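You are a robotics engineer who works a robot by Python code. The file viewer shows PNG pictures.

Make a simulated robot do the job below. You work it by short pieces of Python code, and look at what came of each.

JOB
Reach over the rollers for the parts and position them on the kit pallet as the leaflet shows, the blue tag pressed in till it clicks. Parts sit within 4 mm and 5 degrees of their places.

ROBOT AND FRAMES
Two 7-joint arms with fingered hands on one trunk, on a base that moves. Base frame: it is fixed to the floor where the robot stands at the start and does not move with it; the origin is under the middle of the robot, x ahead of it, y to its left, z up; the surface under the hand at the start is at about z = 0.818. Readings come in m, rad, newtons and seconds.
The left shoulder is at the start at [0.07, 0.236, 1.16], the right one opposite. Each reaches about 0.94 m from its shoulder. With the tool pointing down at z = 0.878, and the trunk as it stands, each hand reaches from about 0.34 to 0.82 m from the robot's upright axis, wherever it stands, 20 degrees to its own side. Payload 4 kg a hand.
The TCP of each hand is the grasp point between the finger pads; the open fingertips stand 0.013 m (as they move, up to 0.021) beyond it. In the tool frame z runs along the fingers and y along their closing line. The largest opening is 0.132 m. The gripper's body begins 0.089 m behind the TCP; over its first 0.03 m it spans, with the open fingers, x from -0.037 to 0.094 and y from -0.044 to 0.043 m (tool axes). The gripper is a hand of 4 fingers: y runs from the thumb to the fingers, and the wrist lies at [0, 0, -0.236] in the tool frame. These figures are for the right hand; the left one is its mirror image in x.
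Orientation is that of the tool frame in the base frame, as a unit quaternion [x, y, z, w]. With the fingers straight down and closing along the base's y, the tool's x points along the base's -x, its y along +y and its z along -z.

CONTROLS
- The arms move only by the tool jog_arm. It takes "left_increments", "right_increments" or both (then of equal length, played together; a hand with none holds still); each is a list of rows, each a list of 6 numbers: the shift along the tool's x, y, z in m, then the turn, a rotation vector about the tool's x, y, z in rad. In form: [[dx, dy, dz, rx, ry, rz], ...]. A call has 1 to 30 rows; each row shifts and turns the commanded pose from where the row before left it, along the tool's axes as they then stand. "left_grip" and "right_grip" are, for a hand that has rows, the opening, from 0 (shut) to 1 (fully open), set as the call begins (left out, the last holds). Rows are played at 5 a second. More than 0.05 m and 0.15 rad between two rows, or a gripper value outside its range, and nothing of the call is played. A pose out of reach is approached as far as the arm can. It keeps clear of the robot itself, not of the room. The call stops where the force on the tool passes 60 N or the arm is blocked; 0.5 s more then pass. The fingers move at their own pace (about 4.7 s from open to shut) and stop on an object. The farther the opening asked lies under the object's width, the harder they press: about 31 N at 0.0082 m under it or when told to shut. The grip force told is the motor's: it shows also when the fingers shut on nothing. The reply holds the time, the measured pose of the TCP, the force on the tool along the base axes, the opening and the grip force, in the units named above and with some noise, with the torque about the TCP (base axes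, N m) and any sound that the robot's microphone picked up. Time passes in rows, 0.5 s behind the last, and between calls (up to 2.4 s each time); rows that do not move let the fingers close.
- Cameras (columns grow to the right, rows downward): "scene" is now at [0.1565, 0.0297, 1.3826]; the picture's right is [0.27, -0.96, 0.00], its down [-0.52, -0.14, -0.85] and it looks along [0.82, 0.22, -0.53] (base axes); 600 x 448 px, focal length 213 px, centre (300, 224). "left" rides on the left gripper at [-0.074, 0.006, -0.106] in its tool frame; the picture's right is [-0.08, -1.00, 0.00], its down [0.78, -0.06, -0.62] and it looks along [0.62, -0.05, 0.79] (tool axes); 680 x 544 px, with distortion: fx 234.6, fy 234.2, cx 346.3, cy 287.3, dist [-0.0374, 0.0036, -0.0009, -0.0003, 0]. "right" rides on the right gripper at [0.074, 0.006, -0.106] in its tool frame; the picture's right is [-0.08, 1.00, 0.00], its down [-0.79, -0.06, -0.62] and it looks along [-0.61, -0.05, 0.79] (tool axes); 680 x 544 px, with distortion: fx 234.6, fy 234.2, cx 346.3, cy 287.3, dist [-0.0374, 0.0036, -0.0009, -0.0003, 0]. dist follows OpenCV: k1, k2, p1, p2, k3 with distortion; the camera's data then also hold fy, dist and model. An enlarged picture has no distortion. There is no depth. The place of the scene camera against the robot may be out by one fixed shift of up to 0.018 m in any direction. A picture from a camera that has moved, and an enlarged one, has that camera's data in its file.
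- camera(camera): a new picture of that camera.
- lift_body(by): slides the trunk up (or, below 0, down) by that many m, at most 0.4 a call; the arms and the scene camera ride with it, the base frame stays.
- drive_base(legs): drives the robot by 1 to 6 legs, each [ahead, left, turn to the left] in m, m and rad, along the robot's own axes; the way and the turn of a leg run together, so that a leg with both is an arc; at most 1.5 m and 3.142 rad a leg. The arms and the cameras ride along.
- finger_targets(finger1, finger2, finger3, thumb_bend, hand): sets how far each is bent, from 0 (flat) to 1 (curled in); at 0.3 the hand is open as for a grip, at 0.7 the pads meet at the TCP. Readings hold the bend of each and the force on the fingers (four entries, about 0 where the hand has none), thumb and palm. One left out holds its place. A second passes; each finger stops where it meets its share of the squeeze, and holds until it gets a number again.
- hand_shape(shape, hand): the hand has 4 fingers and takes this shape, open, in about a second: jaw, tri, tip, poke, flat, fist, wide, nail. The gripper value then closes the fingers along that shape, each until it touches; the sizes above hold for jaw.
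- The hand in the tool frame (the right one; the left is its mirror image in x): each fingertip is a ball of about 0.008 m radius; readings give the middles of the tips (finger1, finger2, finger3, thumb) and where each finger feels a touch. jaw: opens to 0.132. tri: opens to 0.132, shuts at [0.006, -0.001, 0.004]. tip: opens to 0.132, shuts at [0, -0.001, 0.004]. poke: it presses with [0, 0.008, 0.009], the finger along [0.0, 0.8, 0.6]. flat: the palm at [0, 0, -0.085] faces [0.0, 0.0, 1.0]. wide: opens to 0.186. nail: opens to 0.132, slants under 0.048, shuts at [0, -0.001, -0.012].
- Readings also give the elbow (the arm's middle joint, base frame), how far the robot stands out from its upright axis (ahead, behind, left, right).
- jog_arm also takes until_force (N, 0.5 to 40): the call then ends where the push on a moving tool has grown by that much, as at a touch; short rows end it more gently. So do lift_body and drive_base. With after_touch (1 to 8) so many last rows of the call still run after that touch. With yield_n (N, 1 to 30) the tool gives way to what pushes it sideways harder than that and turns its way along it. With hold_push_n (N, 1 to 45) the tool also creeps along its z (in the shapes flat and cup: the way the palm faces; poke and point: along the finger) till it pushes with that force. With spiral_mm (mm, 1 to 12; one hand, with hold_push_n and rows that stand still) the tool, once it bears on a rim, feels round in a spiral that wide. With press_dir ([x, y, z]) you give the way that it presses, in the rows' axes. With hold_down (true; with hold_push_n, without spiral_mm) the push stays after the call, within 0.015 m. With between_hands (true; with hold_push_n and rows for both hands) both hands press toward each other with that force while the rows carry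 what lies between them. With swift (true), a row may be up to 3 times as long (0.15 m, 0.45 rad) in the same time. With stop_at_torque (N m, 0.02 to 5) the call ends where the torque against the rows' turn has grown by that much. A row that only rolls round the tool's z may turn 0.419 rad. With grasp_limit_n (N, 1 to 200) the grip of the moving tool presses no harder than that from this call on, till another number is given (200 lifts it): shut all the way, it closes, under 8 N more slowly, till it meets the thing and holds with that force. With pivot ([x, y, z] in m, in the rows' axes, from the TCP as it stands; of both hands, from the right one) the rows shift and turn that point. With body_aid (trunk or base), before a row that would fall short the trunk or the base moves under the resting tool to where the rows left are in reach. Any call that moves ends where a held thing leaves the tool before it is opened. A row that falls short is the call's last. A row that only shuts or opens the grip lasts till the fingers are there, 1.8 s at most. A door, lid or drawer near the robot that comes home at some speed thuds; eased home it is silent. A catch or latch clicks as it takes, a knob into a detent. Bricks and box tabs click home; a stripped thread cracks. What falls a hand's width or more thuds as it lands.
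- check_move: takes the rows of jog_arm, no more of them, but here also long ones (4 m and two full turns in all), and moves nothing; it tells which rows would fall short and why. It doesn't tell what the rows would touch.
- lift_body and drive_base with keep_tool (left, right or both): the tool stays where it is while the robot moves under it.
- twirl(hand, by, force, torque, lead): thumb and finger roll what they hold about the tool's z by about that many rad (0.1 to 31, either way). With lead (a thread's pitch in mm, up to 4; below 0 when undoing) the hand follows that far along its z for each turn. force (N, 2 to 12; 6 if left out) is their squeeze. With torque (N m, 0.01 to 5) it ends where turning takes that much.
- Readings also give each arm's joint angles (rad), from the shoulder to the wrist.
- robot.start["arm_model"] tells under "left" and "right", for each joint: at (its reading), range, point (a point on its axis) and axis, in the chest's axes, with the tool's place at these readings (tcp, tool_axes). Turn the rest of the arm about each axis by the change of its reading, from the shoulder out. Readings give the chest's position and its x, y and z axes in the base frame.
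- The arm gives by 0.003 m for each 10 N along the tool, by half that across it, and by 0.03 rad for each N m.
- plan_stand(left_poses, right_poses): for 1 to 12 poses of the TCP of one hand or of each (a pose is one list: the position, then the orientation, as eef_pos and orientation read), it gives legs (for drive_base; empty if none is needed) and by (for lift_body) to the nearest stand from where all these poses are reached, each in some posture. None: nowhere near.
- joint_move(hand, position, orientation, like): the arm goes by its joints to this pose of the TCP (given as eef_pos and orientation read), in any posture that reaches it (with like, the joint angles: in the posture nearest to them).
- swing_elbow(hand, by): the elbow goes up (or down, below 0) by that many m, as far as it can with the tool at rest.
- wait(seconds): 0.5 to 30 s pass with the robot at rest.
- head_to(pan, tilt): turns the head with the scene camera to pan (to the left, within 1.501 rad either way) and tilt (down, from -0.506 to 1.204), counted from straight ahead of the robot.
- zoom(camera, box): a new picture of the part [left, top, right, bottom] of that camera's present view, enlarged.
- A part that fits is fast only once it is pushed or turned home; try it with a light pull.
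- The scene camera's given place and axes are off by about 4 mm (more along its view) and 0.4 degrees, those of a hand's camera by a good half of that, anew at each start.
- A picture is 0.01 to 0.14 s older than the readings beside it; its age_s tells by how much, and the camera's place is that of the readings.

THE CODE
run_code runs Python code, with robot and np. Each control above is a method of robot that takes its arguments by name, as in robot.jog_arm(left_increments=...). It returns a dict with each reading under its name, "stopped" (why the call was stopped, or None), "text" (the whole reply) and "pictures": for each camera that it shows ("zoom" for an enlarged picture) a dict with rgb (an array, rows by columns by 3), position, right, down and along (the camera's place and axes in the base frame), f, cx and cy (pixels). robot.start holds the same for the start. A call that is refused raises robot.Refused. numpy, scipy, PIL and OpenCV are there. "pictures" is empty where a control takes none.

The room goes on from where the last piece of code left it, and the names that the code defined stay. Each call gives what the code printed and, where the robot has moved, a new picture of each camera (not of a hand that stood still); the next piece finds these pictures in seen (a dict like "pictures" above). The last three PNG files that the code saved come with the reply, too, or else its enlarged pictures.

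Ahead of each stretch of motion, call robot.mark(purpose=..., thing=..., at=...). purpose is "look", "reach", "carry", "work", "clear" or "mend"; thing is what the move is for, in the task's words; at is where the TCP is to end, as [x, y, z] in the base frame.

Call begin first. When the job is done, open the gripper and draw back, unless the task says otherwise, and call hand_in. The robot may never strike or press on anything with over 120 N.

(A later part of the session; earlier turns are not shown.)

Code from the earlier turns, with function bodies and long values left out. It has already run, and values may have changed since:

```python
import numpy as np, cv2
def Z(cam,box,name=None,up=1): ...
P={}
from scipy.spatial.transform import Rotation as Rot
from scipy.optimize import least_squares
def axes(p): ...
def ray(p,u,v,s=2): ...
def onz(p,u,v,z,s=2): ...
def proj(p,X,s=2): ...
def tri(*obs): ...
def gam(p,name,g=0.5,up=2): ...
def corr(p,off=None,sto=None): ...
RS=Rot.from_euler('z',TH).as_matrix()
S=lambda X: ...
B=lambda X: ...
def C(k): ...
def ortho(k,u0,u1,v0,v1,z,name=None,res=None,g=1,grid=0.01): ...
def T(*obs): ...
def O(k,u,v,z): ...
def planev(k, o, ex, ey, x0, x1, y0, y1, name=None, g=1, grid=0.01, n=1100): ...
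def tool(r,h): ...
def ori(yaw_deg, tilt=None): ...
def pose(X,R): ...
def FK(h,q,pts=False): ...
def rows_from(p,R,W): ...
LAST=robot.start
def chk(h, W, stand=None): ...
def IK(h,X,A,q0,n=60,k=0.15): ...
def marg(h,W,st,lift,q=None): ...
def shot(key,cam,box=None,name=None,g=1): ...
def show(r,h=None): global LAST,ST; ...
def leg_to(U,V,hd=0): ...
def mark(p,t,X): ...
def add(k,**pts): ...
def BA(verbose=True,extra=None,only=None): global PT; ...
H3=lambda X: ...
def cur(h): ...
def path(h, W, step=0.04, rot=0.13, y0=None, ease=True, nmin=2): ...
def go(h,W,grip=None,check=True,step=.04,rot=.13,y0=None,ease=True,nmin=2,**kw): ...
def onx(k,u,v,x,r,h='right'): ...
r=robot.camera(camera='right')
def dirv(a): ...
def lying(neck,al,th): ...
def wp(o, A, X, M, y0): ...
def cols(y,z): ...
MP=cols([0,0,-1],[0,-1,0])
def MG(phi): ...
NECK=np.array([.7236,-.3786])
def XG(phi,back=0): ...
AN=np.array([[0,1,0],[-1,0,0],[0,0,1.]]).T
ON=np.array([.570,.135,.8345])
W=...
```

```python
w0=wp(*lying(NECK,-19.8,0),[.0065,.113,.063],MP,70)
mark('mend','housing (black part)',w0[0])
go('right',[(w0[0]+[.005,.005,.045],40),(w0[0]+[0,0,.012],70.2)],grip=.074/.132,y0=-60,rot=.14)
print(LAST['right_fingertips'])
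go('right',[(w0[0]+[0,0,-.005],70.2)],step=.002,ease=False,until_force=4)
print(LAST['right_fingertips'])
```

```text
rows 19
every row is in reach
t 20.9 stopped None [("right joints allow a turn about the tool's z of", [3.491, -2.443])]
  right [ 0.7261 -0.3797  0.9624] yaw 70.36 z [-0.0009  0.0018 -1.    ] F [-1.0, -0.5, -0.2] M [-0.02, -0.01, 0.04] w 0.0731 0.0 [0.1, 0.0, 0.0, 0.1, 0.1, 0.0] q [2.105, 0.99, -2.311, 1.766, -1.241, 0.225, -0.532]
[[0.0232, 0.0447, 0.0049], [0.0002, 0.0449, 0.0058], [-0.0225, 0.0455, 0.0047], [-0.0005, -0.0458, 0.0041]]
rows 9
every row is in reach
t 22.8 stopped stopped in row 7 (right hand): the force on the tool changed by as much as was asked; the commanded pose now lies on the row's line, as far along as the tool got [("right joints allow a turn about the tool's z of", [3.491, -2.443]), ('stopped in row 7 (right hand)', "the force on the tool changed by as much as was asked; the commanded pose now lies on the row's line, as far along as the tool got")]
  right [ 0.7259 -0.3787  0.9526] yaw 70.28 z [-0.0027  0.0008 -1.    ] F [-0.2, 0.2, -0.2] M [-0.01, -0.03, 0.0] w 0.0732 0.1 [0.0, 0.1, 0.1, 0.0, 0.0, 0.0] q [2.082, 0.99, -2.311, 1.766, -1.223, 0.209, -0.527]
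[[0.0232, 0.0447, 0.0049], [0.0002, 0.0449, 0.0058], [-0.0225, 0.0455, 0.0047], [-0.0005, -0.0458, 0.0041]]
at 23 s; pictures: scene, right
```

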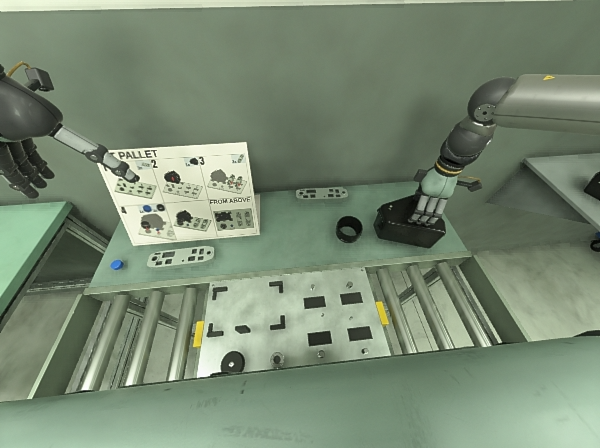

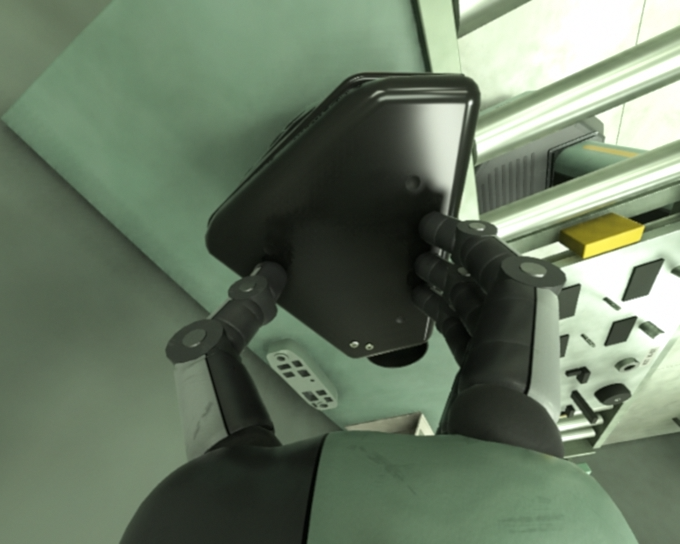

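```python
w=np.r_[0,0,0,.4,.8,np.ones(12),.8,.4]; w=w/w.sum()*np.radians(82.2)
r=robot.jog_arm(right_increments=[[0,0,0,0,0,float(a)] for a in w],hold_push_n=8); show(r,'right')
shot('s5h','scene',[328,172,458,268],'a.png',.5)
shot('r5h','right',[150,50,550,370],'b.png',.5)
```

```text
t 27.1 stopped None [('right_touch', [[0.0235, 0.047, 0.0137], [0.001, 0.0469, 0.0133], None, [0.0022, -0.0534, 0.0125]]), ("right joints allow a turn about the tool's z of", [2.094, -3.84])]
  right [ 0.7254 -0.3759  0.952 ] yaw -11.68 z [-0.0006  0.0063 -1.    ] F [-1.8, 0.6, 9.0] M [0.2, 0.15, 0.06] w 0.0743 0.1 [4.4, 2.3, 0.0, 0.1, 1.8, 0.1] q [1.943, 1.042, -2.1, 1.745, -1.332, 0.15, 0.866]
at 27 s; pictures: scene, right, a.png, b.png
```

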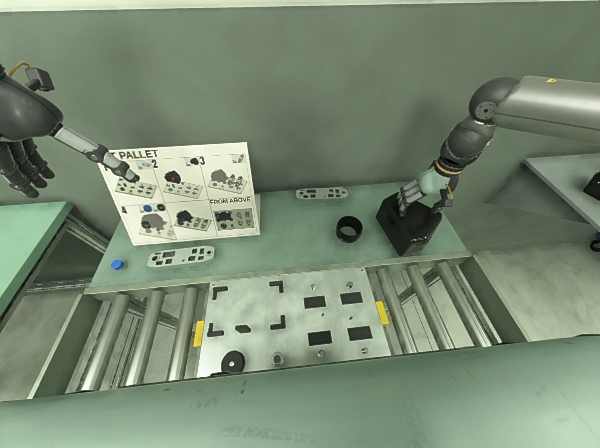

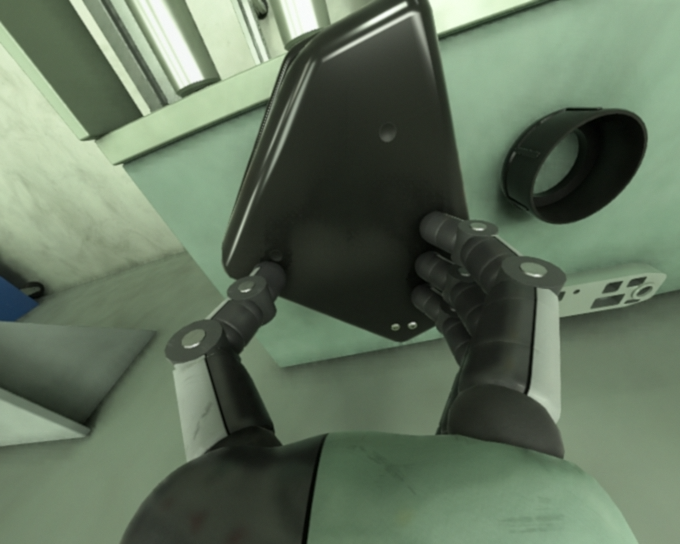

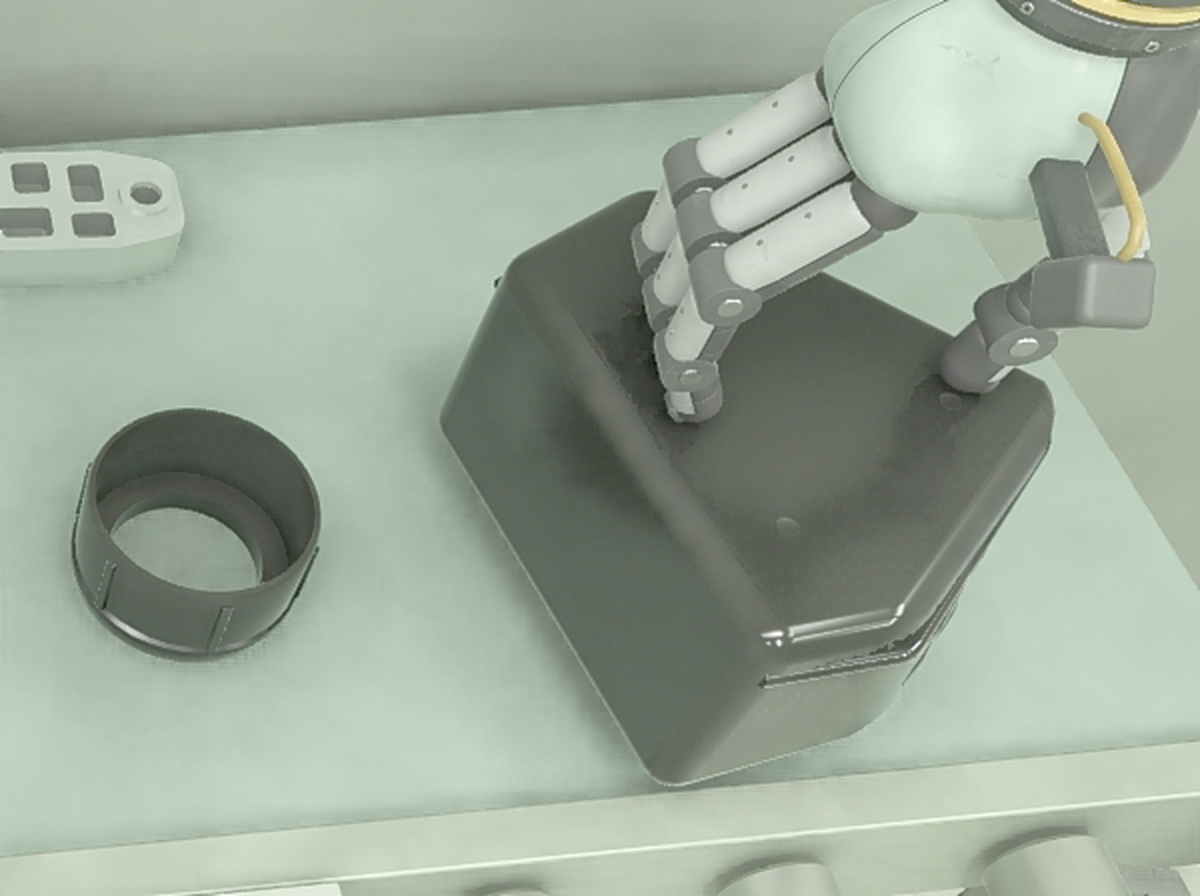

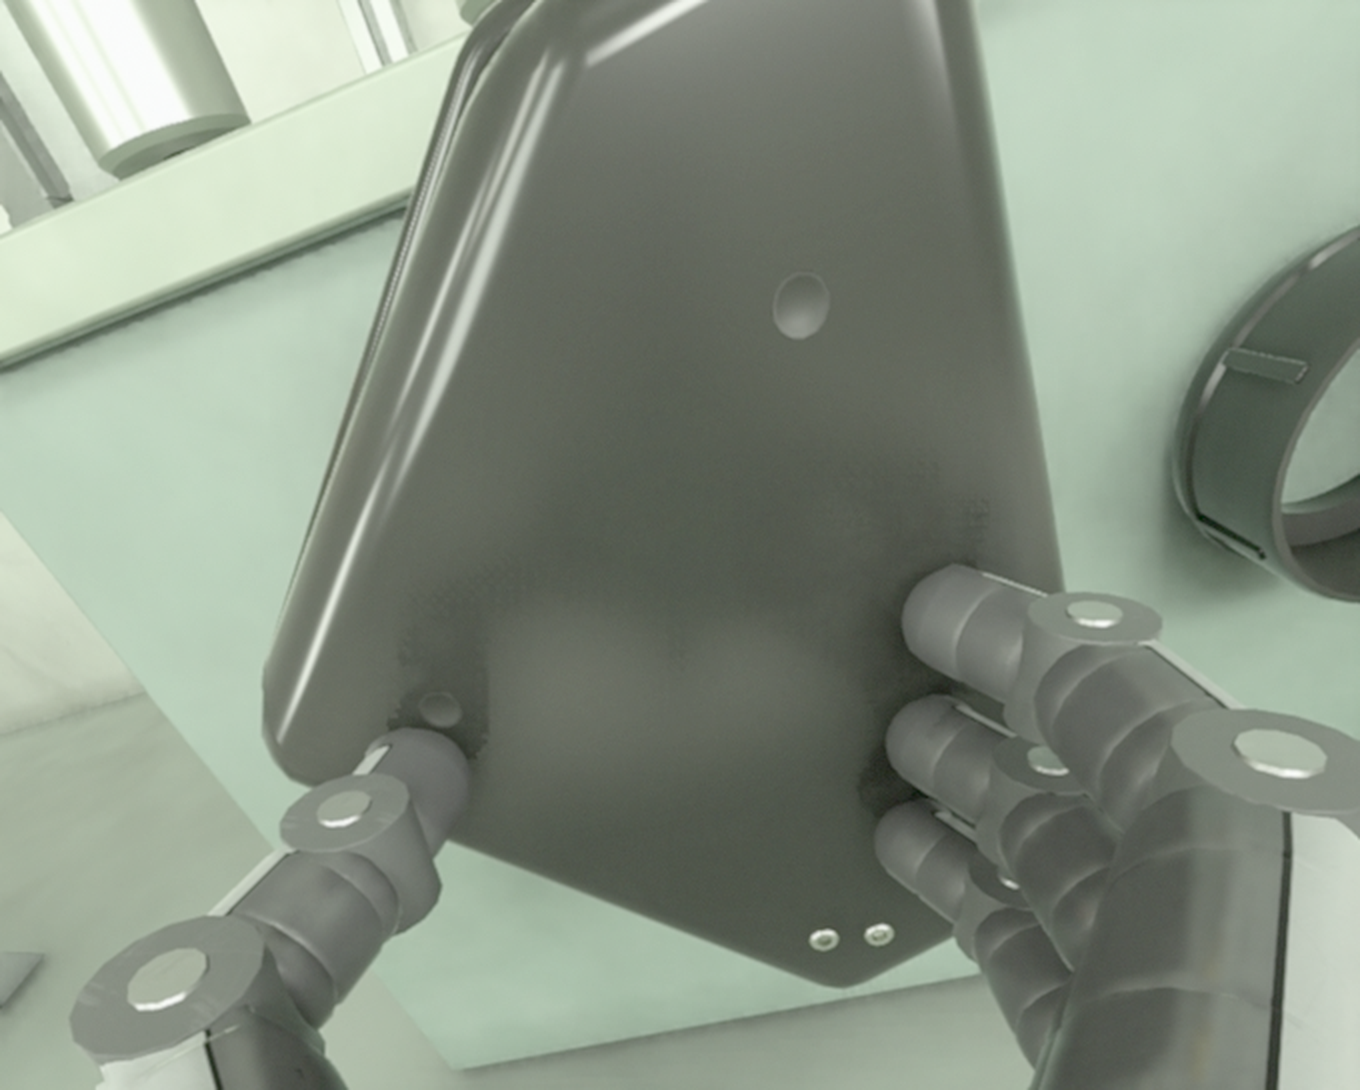

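```python
o,A=lying(NECK,-19.8,0)
HM={n:A.T@(S(PT[n])-o) for n in('scr1','scr2','d1','d2')}; HM['d3']=A.T@(O('s4h',844,274,.938)-o); print(HM)
def fit2d(M,D):
    M=np.array(M);D=np.array(D); a=M-M.mean(0); b=D-D.mean(0)
    th=np.arctan2((a[:,0]*b[:,1]-a[:,1]*b[:,0]).sum(),(a*b).sum()); R=np.array([[np.cos(th),-np.sin(th)],[np.sin(th),np.cos(th)]])
    t=D.mean(0)-R@M.mean(0); return np.degrees(th),t,(M@R.T+t-D)*1000
D={'scr1':O('r5h',879,935,.9398),'scr2':O('r5h',824,940,.9398),'d2':O('r5h',801,305,.938),'d3':O('r5h',441,709,.938)}
print(D,T(('r5h',801,305),('s5h',787,526)),T(('r5h',441,709),('s5h',951,401)))
print(fit2d([[HM[n][2]-.061,HM[n][0]-.0065] for n in D],[D[n][:2] for n in D]))
print([O('s5h',u,v,.842) for u,v in [(445,435),(545,600),(645,765)]])
ortho('s5h',.61,.87,-.53,-.27,.938,'a.png',g=.5);
```

```text
{'scr1': array([0.0869, 0.1019, 0.0522]), 'scr2': array([0.083 , 0.1018, 0.0641]), 'd1': array([0.0591, 0.0999, 0.0286]), 'd2': array([-0.0356,  0.1001,  0.0283]), 'd3': array([-0.0054,  0.1   ,  0.1094])}
{'scr1': array([ 0.7879, -0.3477,  0.9398]), 'scr2': array([ 0.7859, -0.3601,  0.9398]), 'd2': array([ 0.6634, -0.3436,  0.938 ]), 'd3': array([ 0.7058, -0.4178,  0.938 ])} (array([ 0.6639, -0.3434,  0.9394]), array([0.7353, 0.7353])) (array([ 0.7046, -0.4157,  0.9418]), array([0.649, 0.649]))
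(np.float64(-80.97054182802451), array([ 0.7099, -0.3689]), array([[ 0.1118,  0.0952],
       [ 0.0477,  0.1402],
       [-0.1501,  0.4617],
       [-0.0094, -0.6971]]))
[array([ 0.7785, -0.2986,  0.842 ]), array([ 0.7017, -0.3115,  0.842 ]), array([ 0.6331, -0.323 ,  0.842 ])]
at 27 s; pictures: a.png
```

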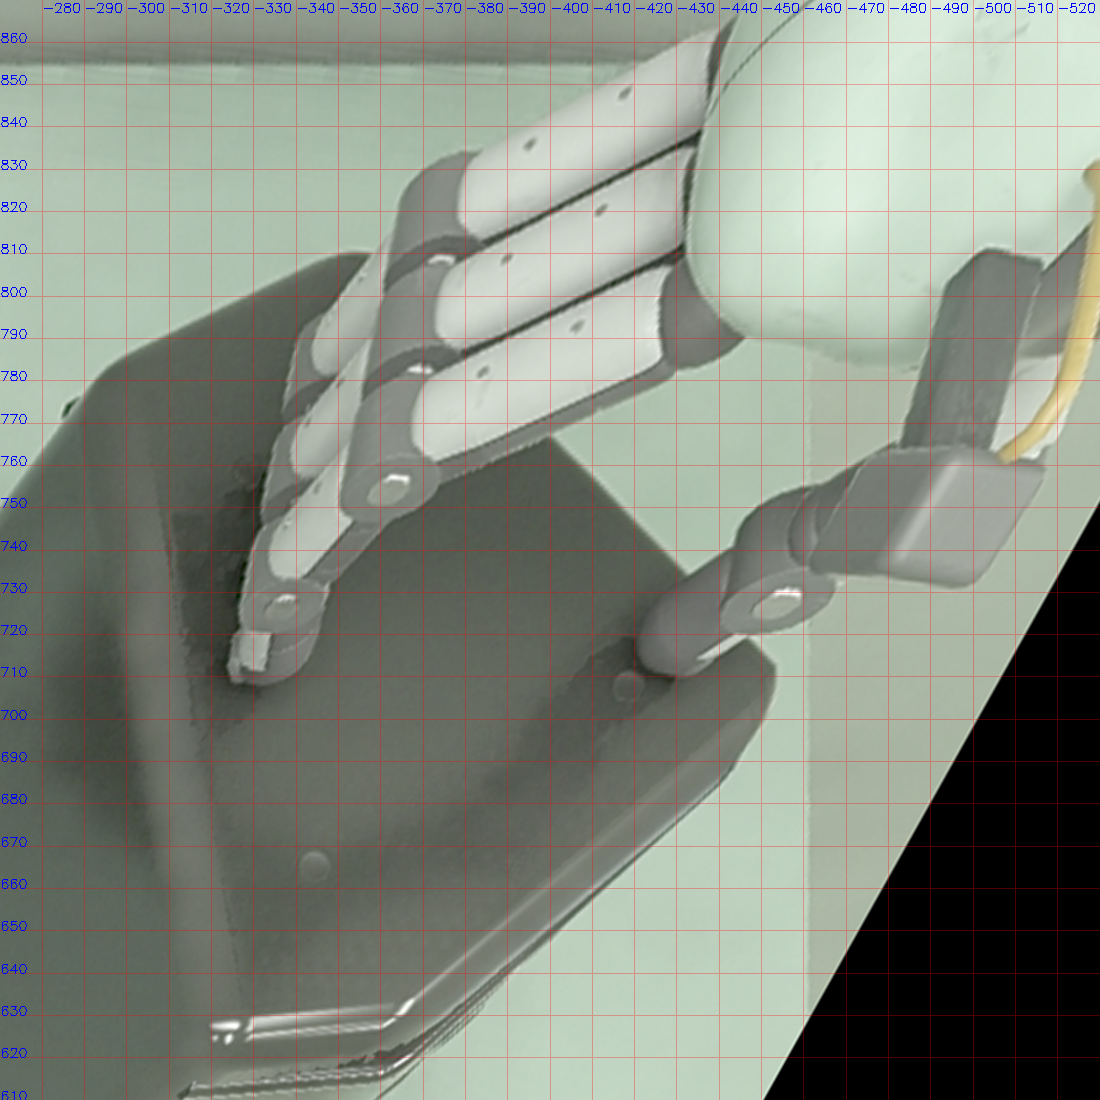

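```python
def about(h,c,axis,angs):
    p,R=tool(LAST,h); c=B(c); a=B(axis); W=[]
    for t in np.cumsum(angs):
        D=Rot.from_rotvec(a*t); W.append((c+D.apply(p-c),D*R))
    return rows_from(p,R,W)
w=np.r_[0,.5,np.ones(5),.5]; w=w/w.sum()*np.radians(-26)
r=robot.jog_arm(right_increments=about('right',[.716,-.371,.95],[0,0,1.],w),hold_push_n=12); show(r,'right')
shot('s6h','scene',[328,172,458,268],'a.png',.5)
shot('r6h','right',[150,50,550,370],'b.png',.5)
```

```text
t 29.2 stopped None [('right_touch', [[0.0243, 0.0452, 0.014], [0.0012, 0.0457, 0.0139], None, [0.0011, -0.0519, 0.0134]]), ("right joints allow a turn about the tool's z of", [1.571, -4.363])]
  right [ 0.7237 -0.3809  0.9513] yaw -37.62 z [ 0.0089  0.009  -0.9999] F [-0.2, 0.1, 12.9] M [0.38, 0.02, 0.12] w 0.0734 0.0 [5.2, 4.9, 0.0, 0.0, 2.9, 0.0] q [1.902, 1.07, -2.04, 1.751, -1.356, 0.124, 1.302]
at 29 s; pictures: scene, right, a.png, b.png
```

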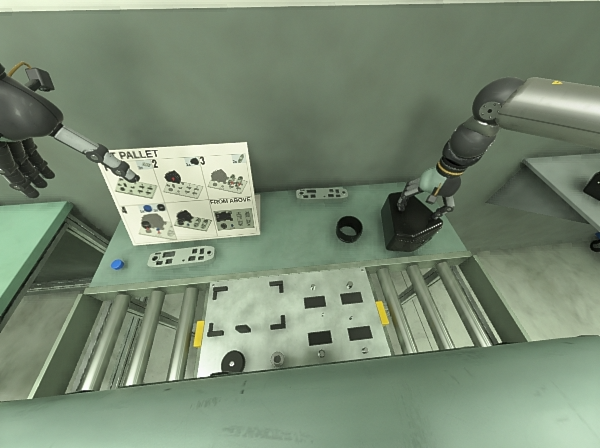

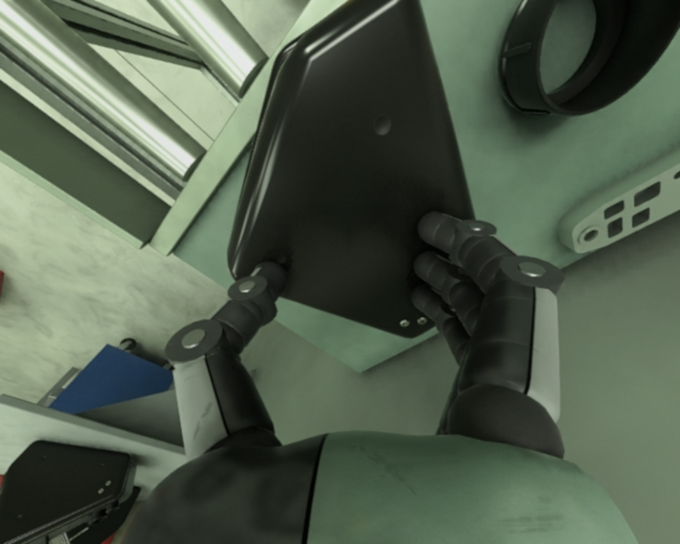

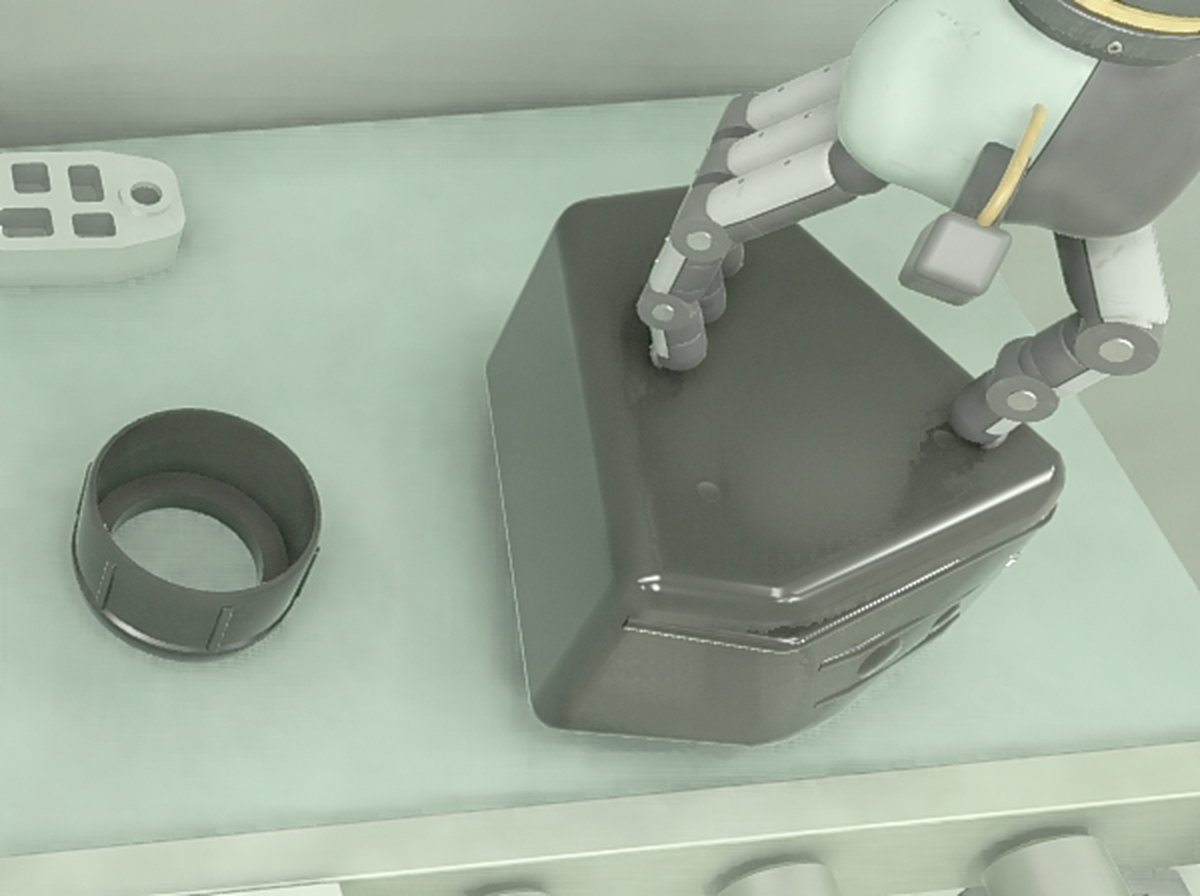

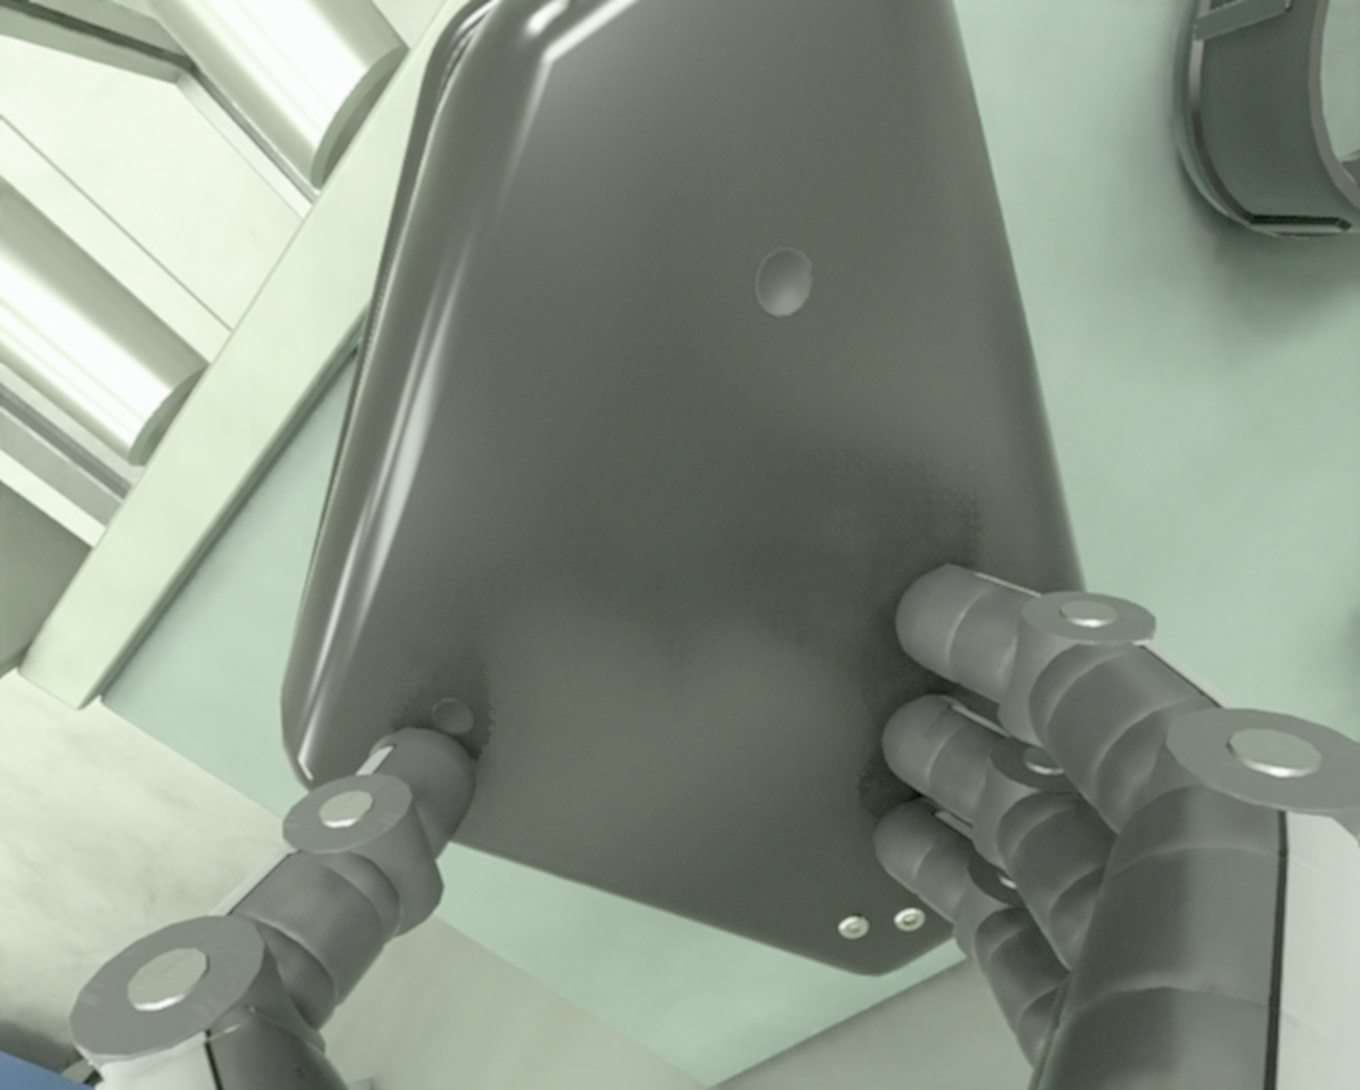

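```python
D={'scr1':O('r6h',909,919,.9398),'scr2':O('r6h',853,927,.9398),'d2':O('r6h',784,282,.938),'d3':O('r6h',453,716,.938)}
AL,NK,e=fit2d([[HM[n][2]-.061,HM[n][0]-.0065] for n in D],[D[n][:2] for n in D]); print(AL,NK,e)
piv=np.r_[NK,.818]-.0285*dirv(AL)
w=np.r_[.5,np.ones(9),.7,.4]; w=w/w.sum()*np.radians(-36)
rows=about('right',piv,dirv(AL+90),w); rows[0][2]-=.001; rows[1][2]-=.001
c=robot.check_move(right_increments=rows); print(c['text'])
assert 'every row' in c['text']
r=robot.jog_arm(right_increments=rows); show(r,'right')
shot('s7h','scene',[328,172,458,268],'a.png',.5)
shot('r7h','right',[150,50,550,370],'b.png',.5)
```

```text
-102.87727470587758 [ 0.7132 -0.3647] [[ 0.3252  0.0573]
 [ 0.2444  0.0735]
 [-0.1745  0.9242]
 [-0.3951 -1.0549]]
every row is in reach
right fingertips at the last pose, as now bent (base frame): [[0.791, -0.061, 0.913], [0.812, -0.069, 0.918], [0.833, -0.076, 0.924], [0.776, -0.135, 0.968]]
t 32.1 stopped None [('right_touch', [[0.0271, 0.0446, 0.014], [0.0037, 0.0473, 0.013], None, None]), ("right joints allow a turn about the tool's z of", [1.222, -4.712])]
  right [ 0.7438 -0.2937  0.9526] yaw -42.40 z [-0.1249 -0.5593 -0.8195] F [-0.1, 4.1, 12.9] M [0.56, 0.0, 0.03] w 0.0734 0.0 [9.6, 3.1, 0.0, 0.0, 0.1, 0.1] q [1.977, 0.218, -2.468, 1.592, -1.401, 0.302, 1.777]
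at 32 s; pictures: scene, right, a.png, b.png
```

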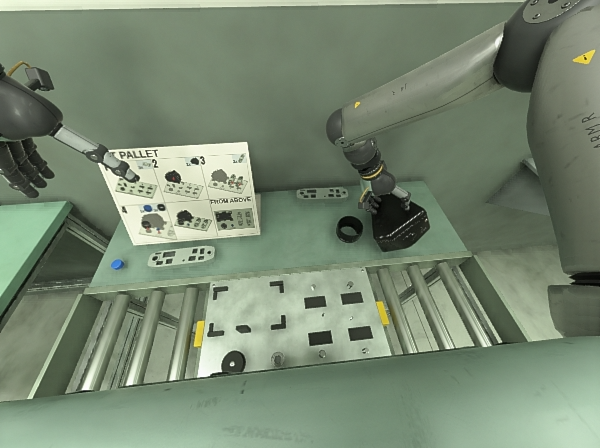

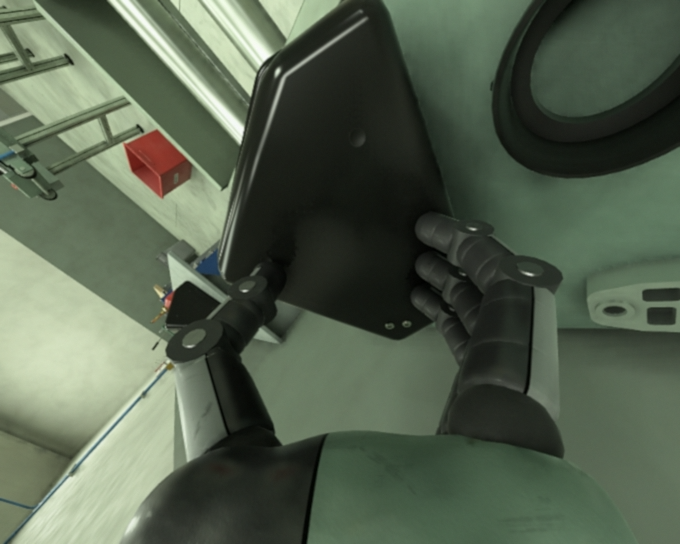

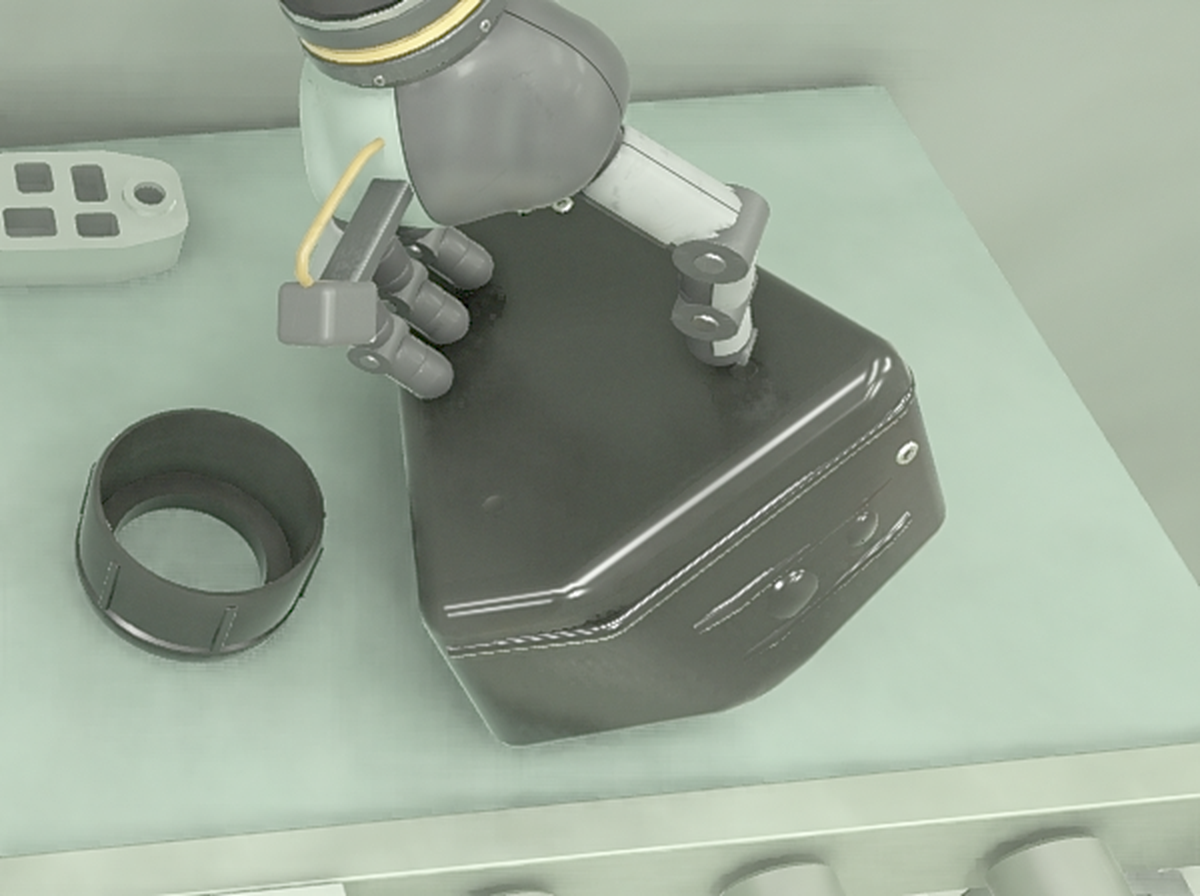

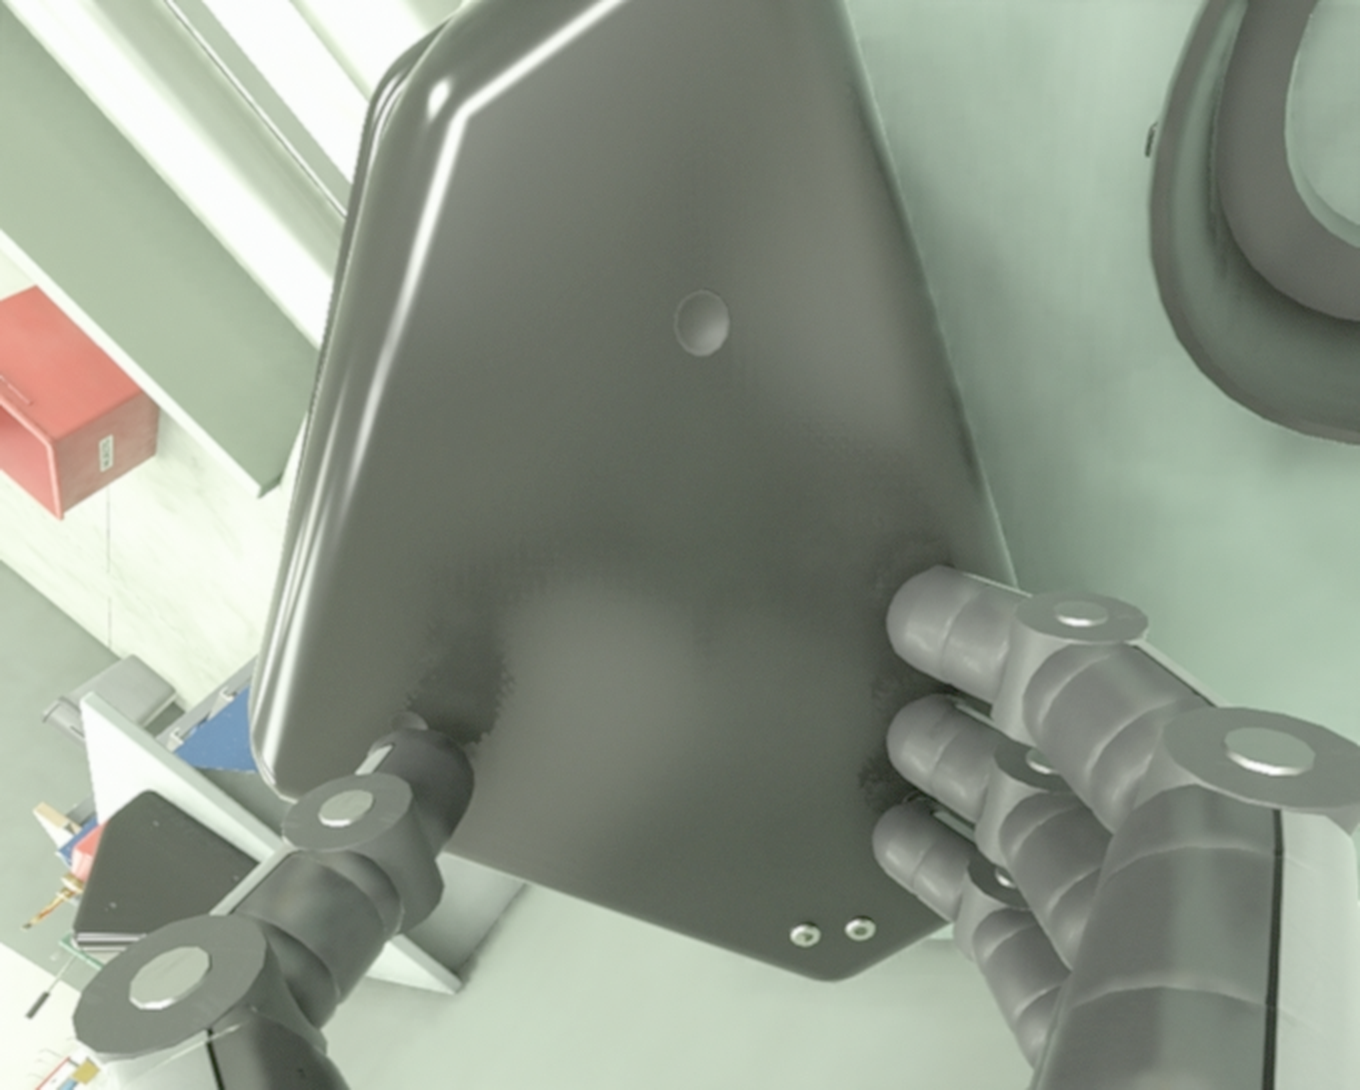

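```python
e=H3(S(PT['eye'])); print(e); HM['eye']=np.array([-.0185,.0600,.1499])
def fit6(obs,o,A,prior=None):
    def res(x):
        R=Rot.from_rotvec(x[3:]).as_matrix()@A
        return np.concatenate([proj(C(k),B(o+x[:3]+R@HM[n]))[0]-[u,v] for k,n,u,v in obs])
    s=least_squares(res,np.zeros(6),x_scale=.001); print('res',s.fun.round(1))
    return o+s.x[:3],Rot.from_rotvec(s.x[3:]).as_matrix()@A
o7,A7=fit6([('r7h','d2',702,323),('r7h','scr1',860,929),('r7h','scr2',805,935),('s7h','d2',494,504),('s7h','scr2',563,204),('s7h','eye',907,453),('s7h','d3',749,371)],*lying(NK,AL,30))
print(o7,A7,np.degrees(np.arcsin(A7[2])),np.degrees(np.arctan2(A7[1,0],A7[0,0]))-90)
for X in([-.071,0,0],[.092,0,0],[.0065,-.02,.0325]): print(o7+A7@X)
p,R=tool(LAST,'right')
for t in LAST['right_touch'][:2]+LAST['right_fingertips']: print(A7.T@(S(p+R.apply(t))-o7))
print(A7.T@S(LAST['right_ft_force']), proj(C('s7h'),PT['P2sm']))
```

```text
[-18.3956  55.5662 149.8836]
res [-0.6  1.4  0.5  2.6  0.3 -0.2 -2.7 -1.1 -2.7  3.6  5.2  0.  -1.7  4.4]
[ 0.7228 -0.2923  0.8216] [[ 0.9759  0.1104 -0.1885]
 [-0.2184  0.478  -0.8508]
 [-0.0038  0.8714  0.4906]] [-0.2183 60.6213 29.3778] -102.61405352888215
[ 0.6535 -0.2768  0.8219]
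[ 0.8126 -0.3124  0.8213]
[ 0.7208 -0.3309  0.8201]
[0.0149 0.0968 0.0111]
[0.0372 0.0986 0.0185]
[0.0171 0.1064 0.0137]
[0.0393 0.1061 0.0215]
[0.0601 0.1082 0.0305]
[0.0002 0.1156 0.1033]
[ 0.0053 13.2529  2.7549] [[149.2194 194.2557]]
at 32 s; pictures: none, as the robot has not moved
```

```python
r=robot.jog_arm(right_increments=[[0,0,-.002,0,0,0]]*3+[[0,0,-.004,0,0,0]]); show(r,'right')
shot('s8h','scene',[328,172,458,268],'a.png',.5)
shot('r8h','right',[150,50,550,370],'b.png',.5)
```

```text
t 34.1 stopped None [("right joints allow a turn about the tool's z of", [1.222, -4.712])]
  right [ 0.744  -0.2919  0.9562] yaw -42.76 z [-0.13   -0.5724 -0.8096] F [0.1, -0.5, -0.5] M [0.01, -0.03, -0.02] w 0.0745 0.0 [0.0, 0.0, 0.1, 0.0, 0.1, 0.0] q [2.004, 0.169, -2.519, 1.599, -1.365, 0.347, 1.798]
at 34 s; pictures: scene, a.png, b.png
```

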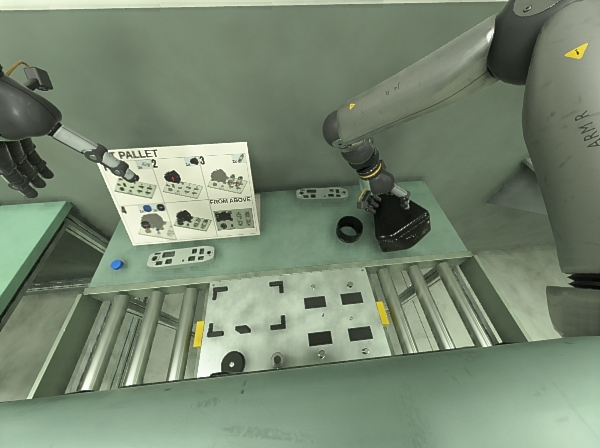

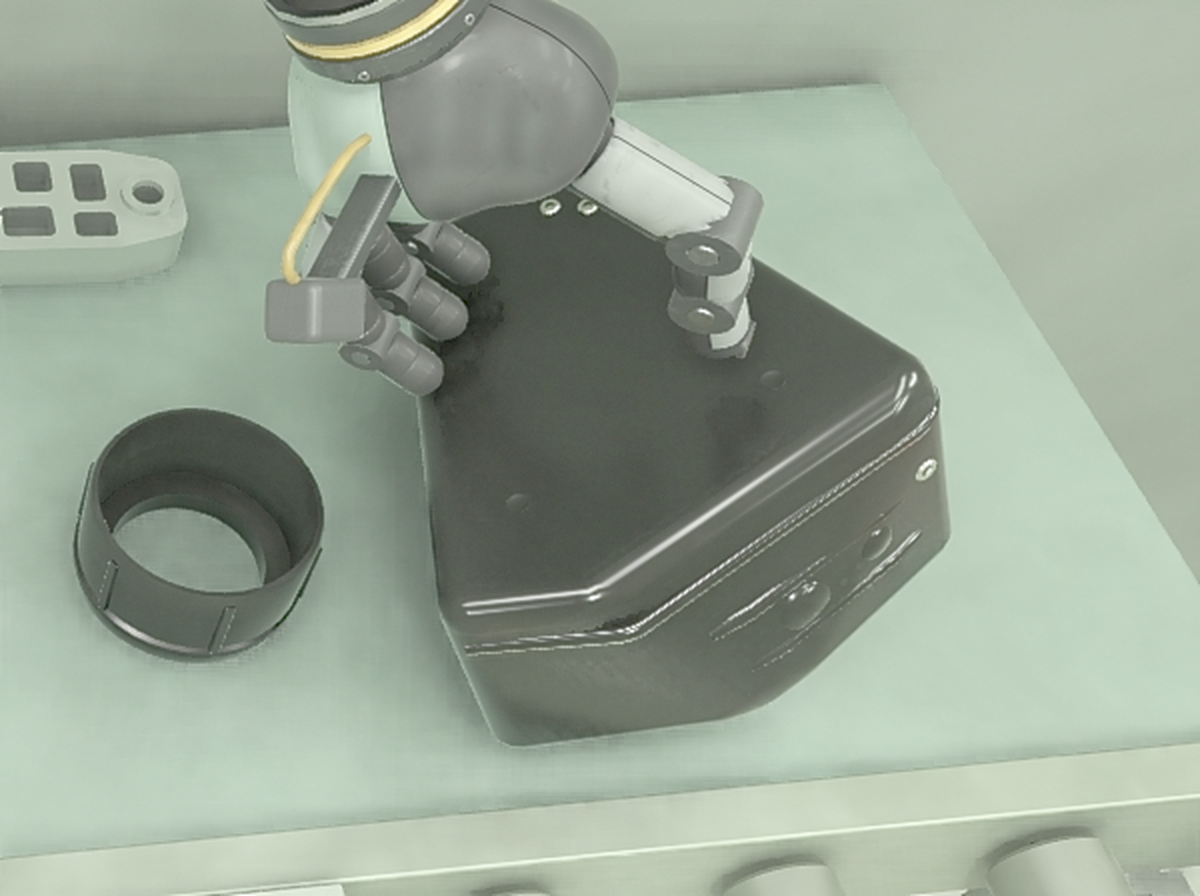

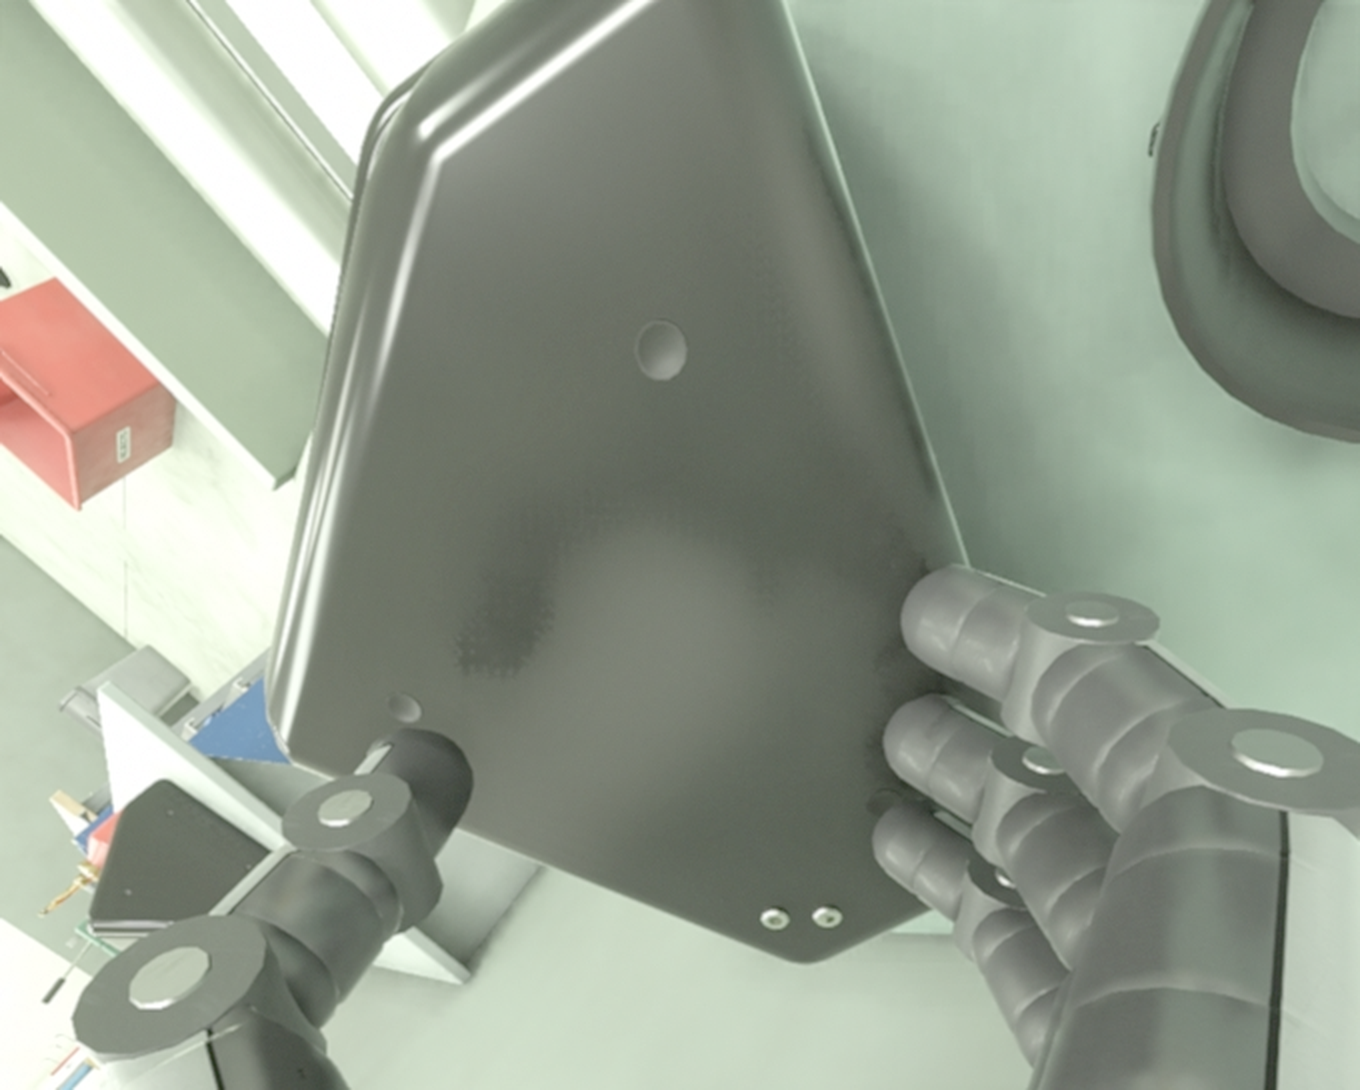

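```python
o8,A8=fit6([('r8h','d2',661,350),('r8h','scr1',827,916),('r8h','scr2',775,918),('r8h','d3',404,708),('s8h','d2',517,503),('s8h','scr2',587,207),('s8h','scr1',549,207),('s8h','eye',926,470),('s8h','d3',773,379)],o7,A7)
print(o8,A8,np.degrees(np.arcsin(A8[2])),np.degrees(np.arctan2(A8[1,0],A8[0,0]))-90)
for X in([-.071,0,0],[.092,0,0],[.0065,-.02,.0325]): print(o8+A8@X)
p,R=tool(LAST,'right')
for t in LAST['right_fingertips']: print(A8.T@(S(p+R.apply(t))-o8))
shot('s8b','scene',[328,172,458,268],'a.png',.5)
shot('l8','left',None,'b.png',.6)
```

```text
res [-0.3  1.2  0.4  1.6  0.3 -0.5 -0.1 -3.7 -3.1 -3.3 -2.   1.3 -1.5  0.2  4.5 -2.8  1.5  3.4]
[ 0.7225 -0.2925  0.8228] [[ 0.9744  0.1034 -0.1995]
 [-0.2246  0.4196 -0.8795]
 [-0.0073  0.9018  0.4321]] [-0.4155 64.3959 25.6003] -102.98237294294577
[ 0.6533 -0.2765  0.8233]
[ 0.8121 -0.3132  0.8221]
[ 0.7203 -0.3309  0.8187]
[0.0189 0.108  0.0039]
[0.0388 0.1099 0.0138]
[0.0595 0.1128 0.0225]
[-0.0007  0.1258  0.0953]
at 34 s; pictures: a.png, b.png
```

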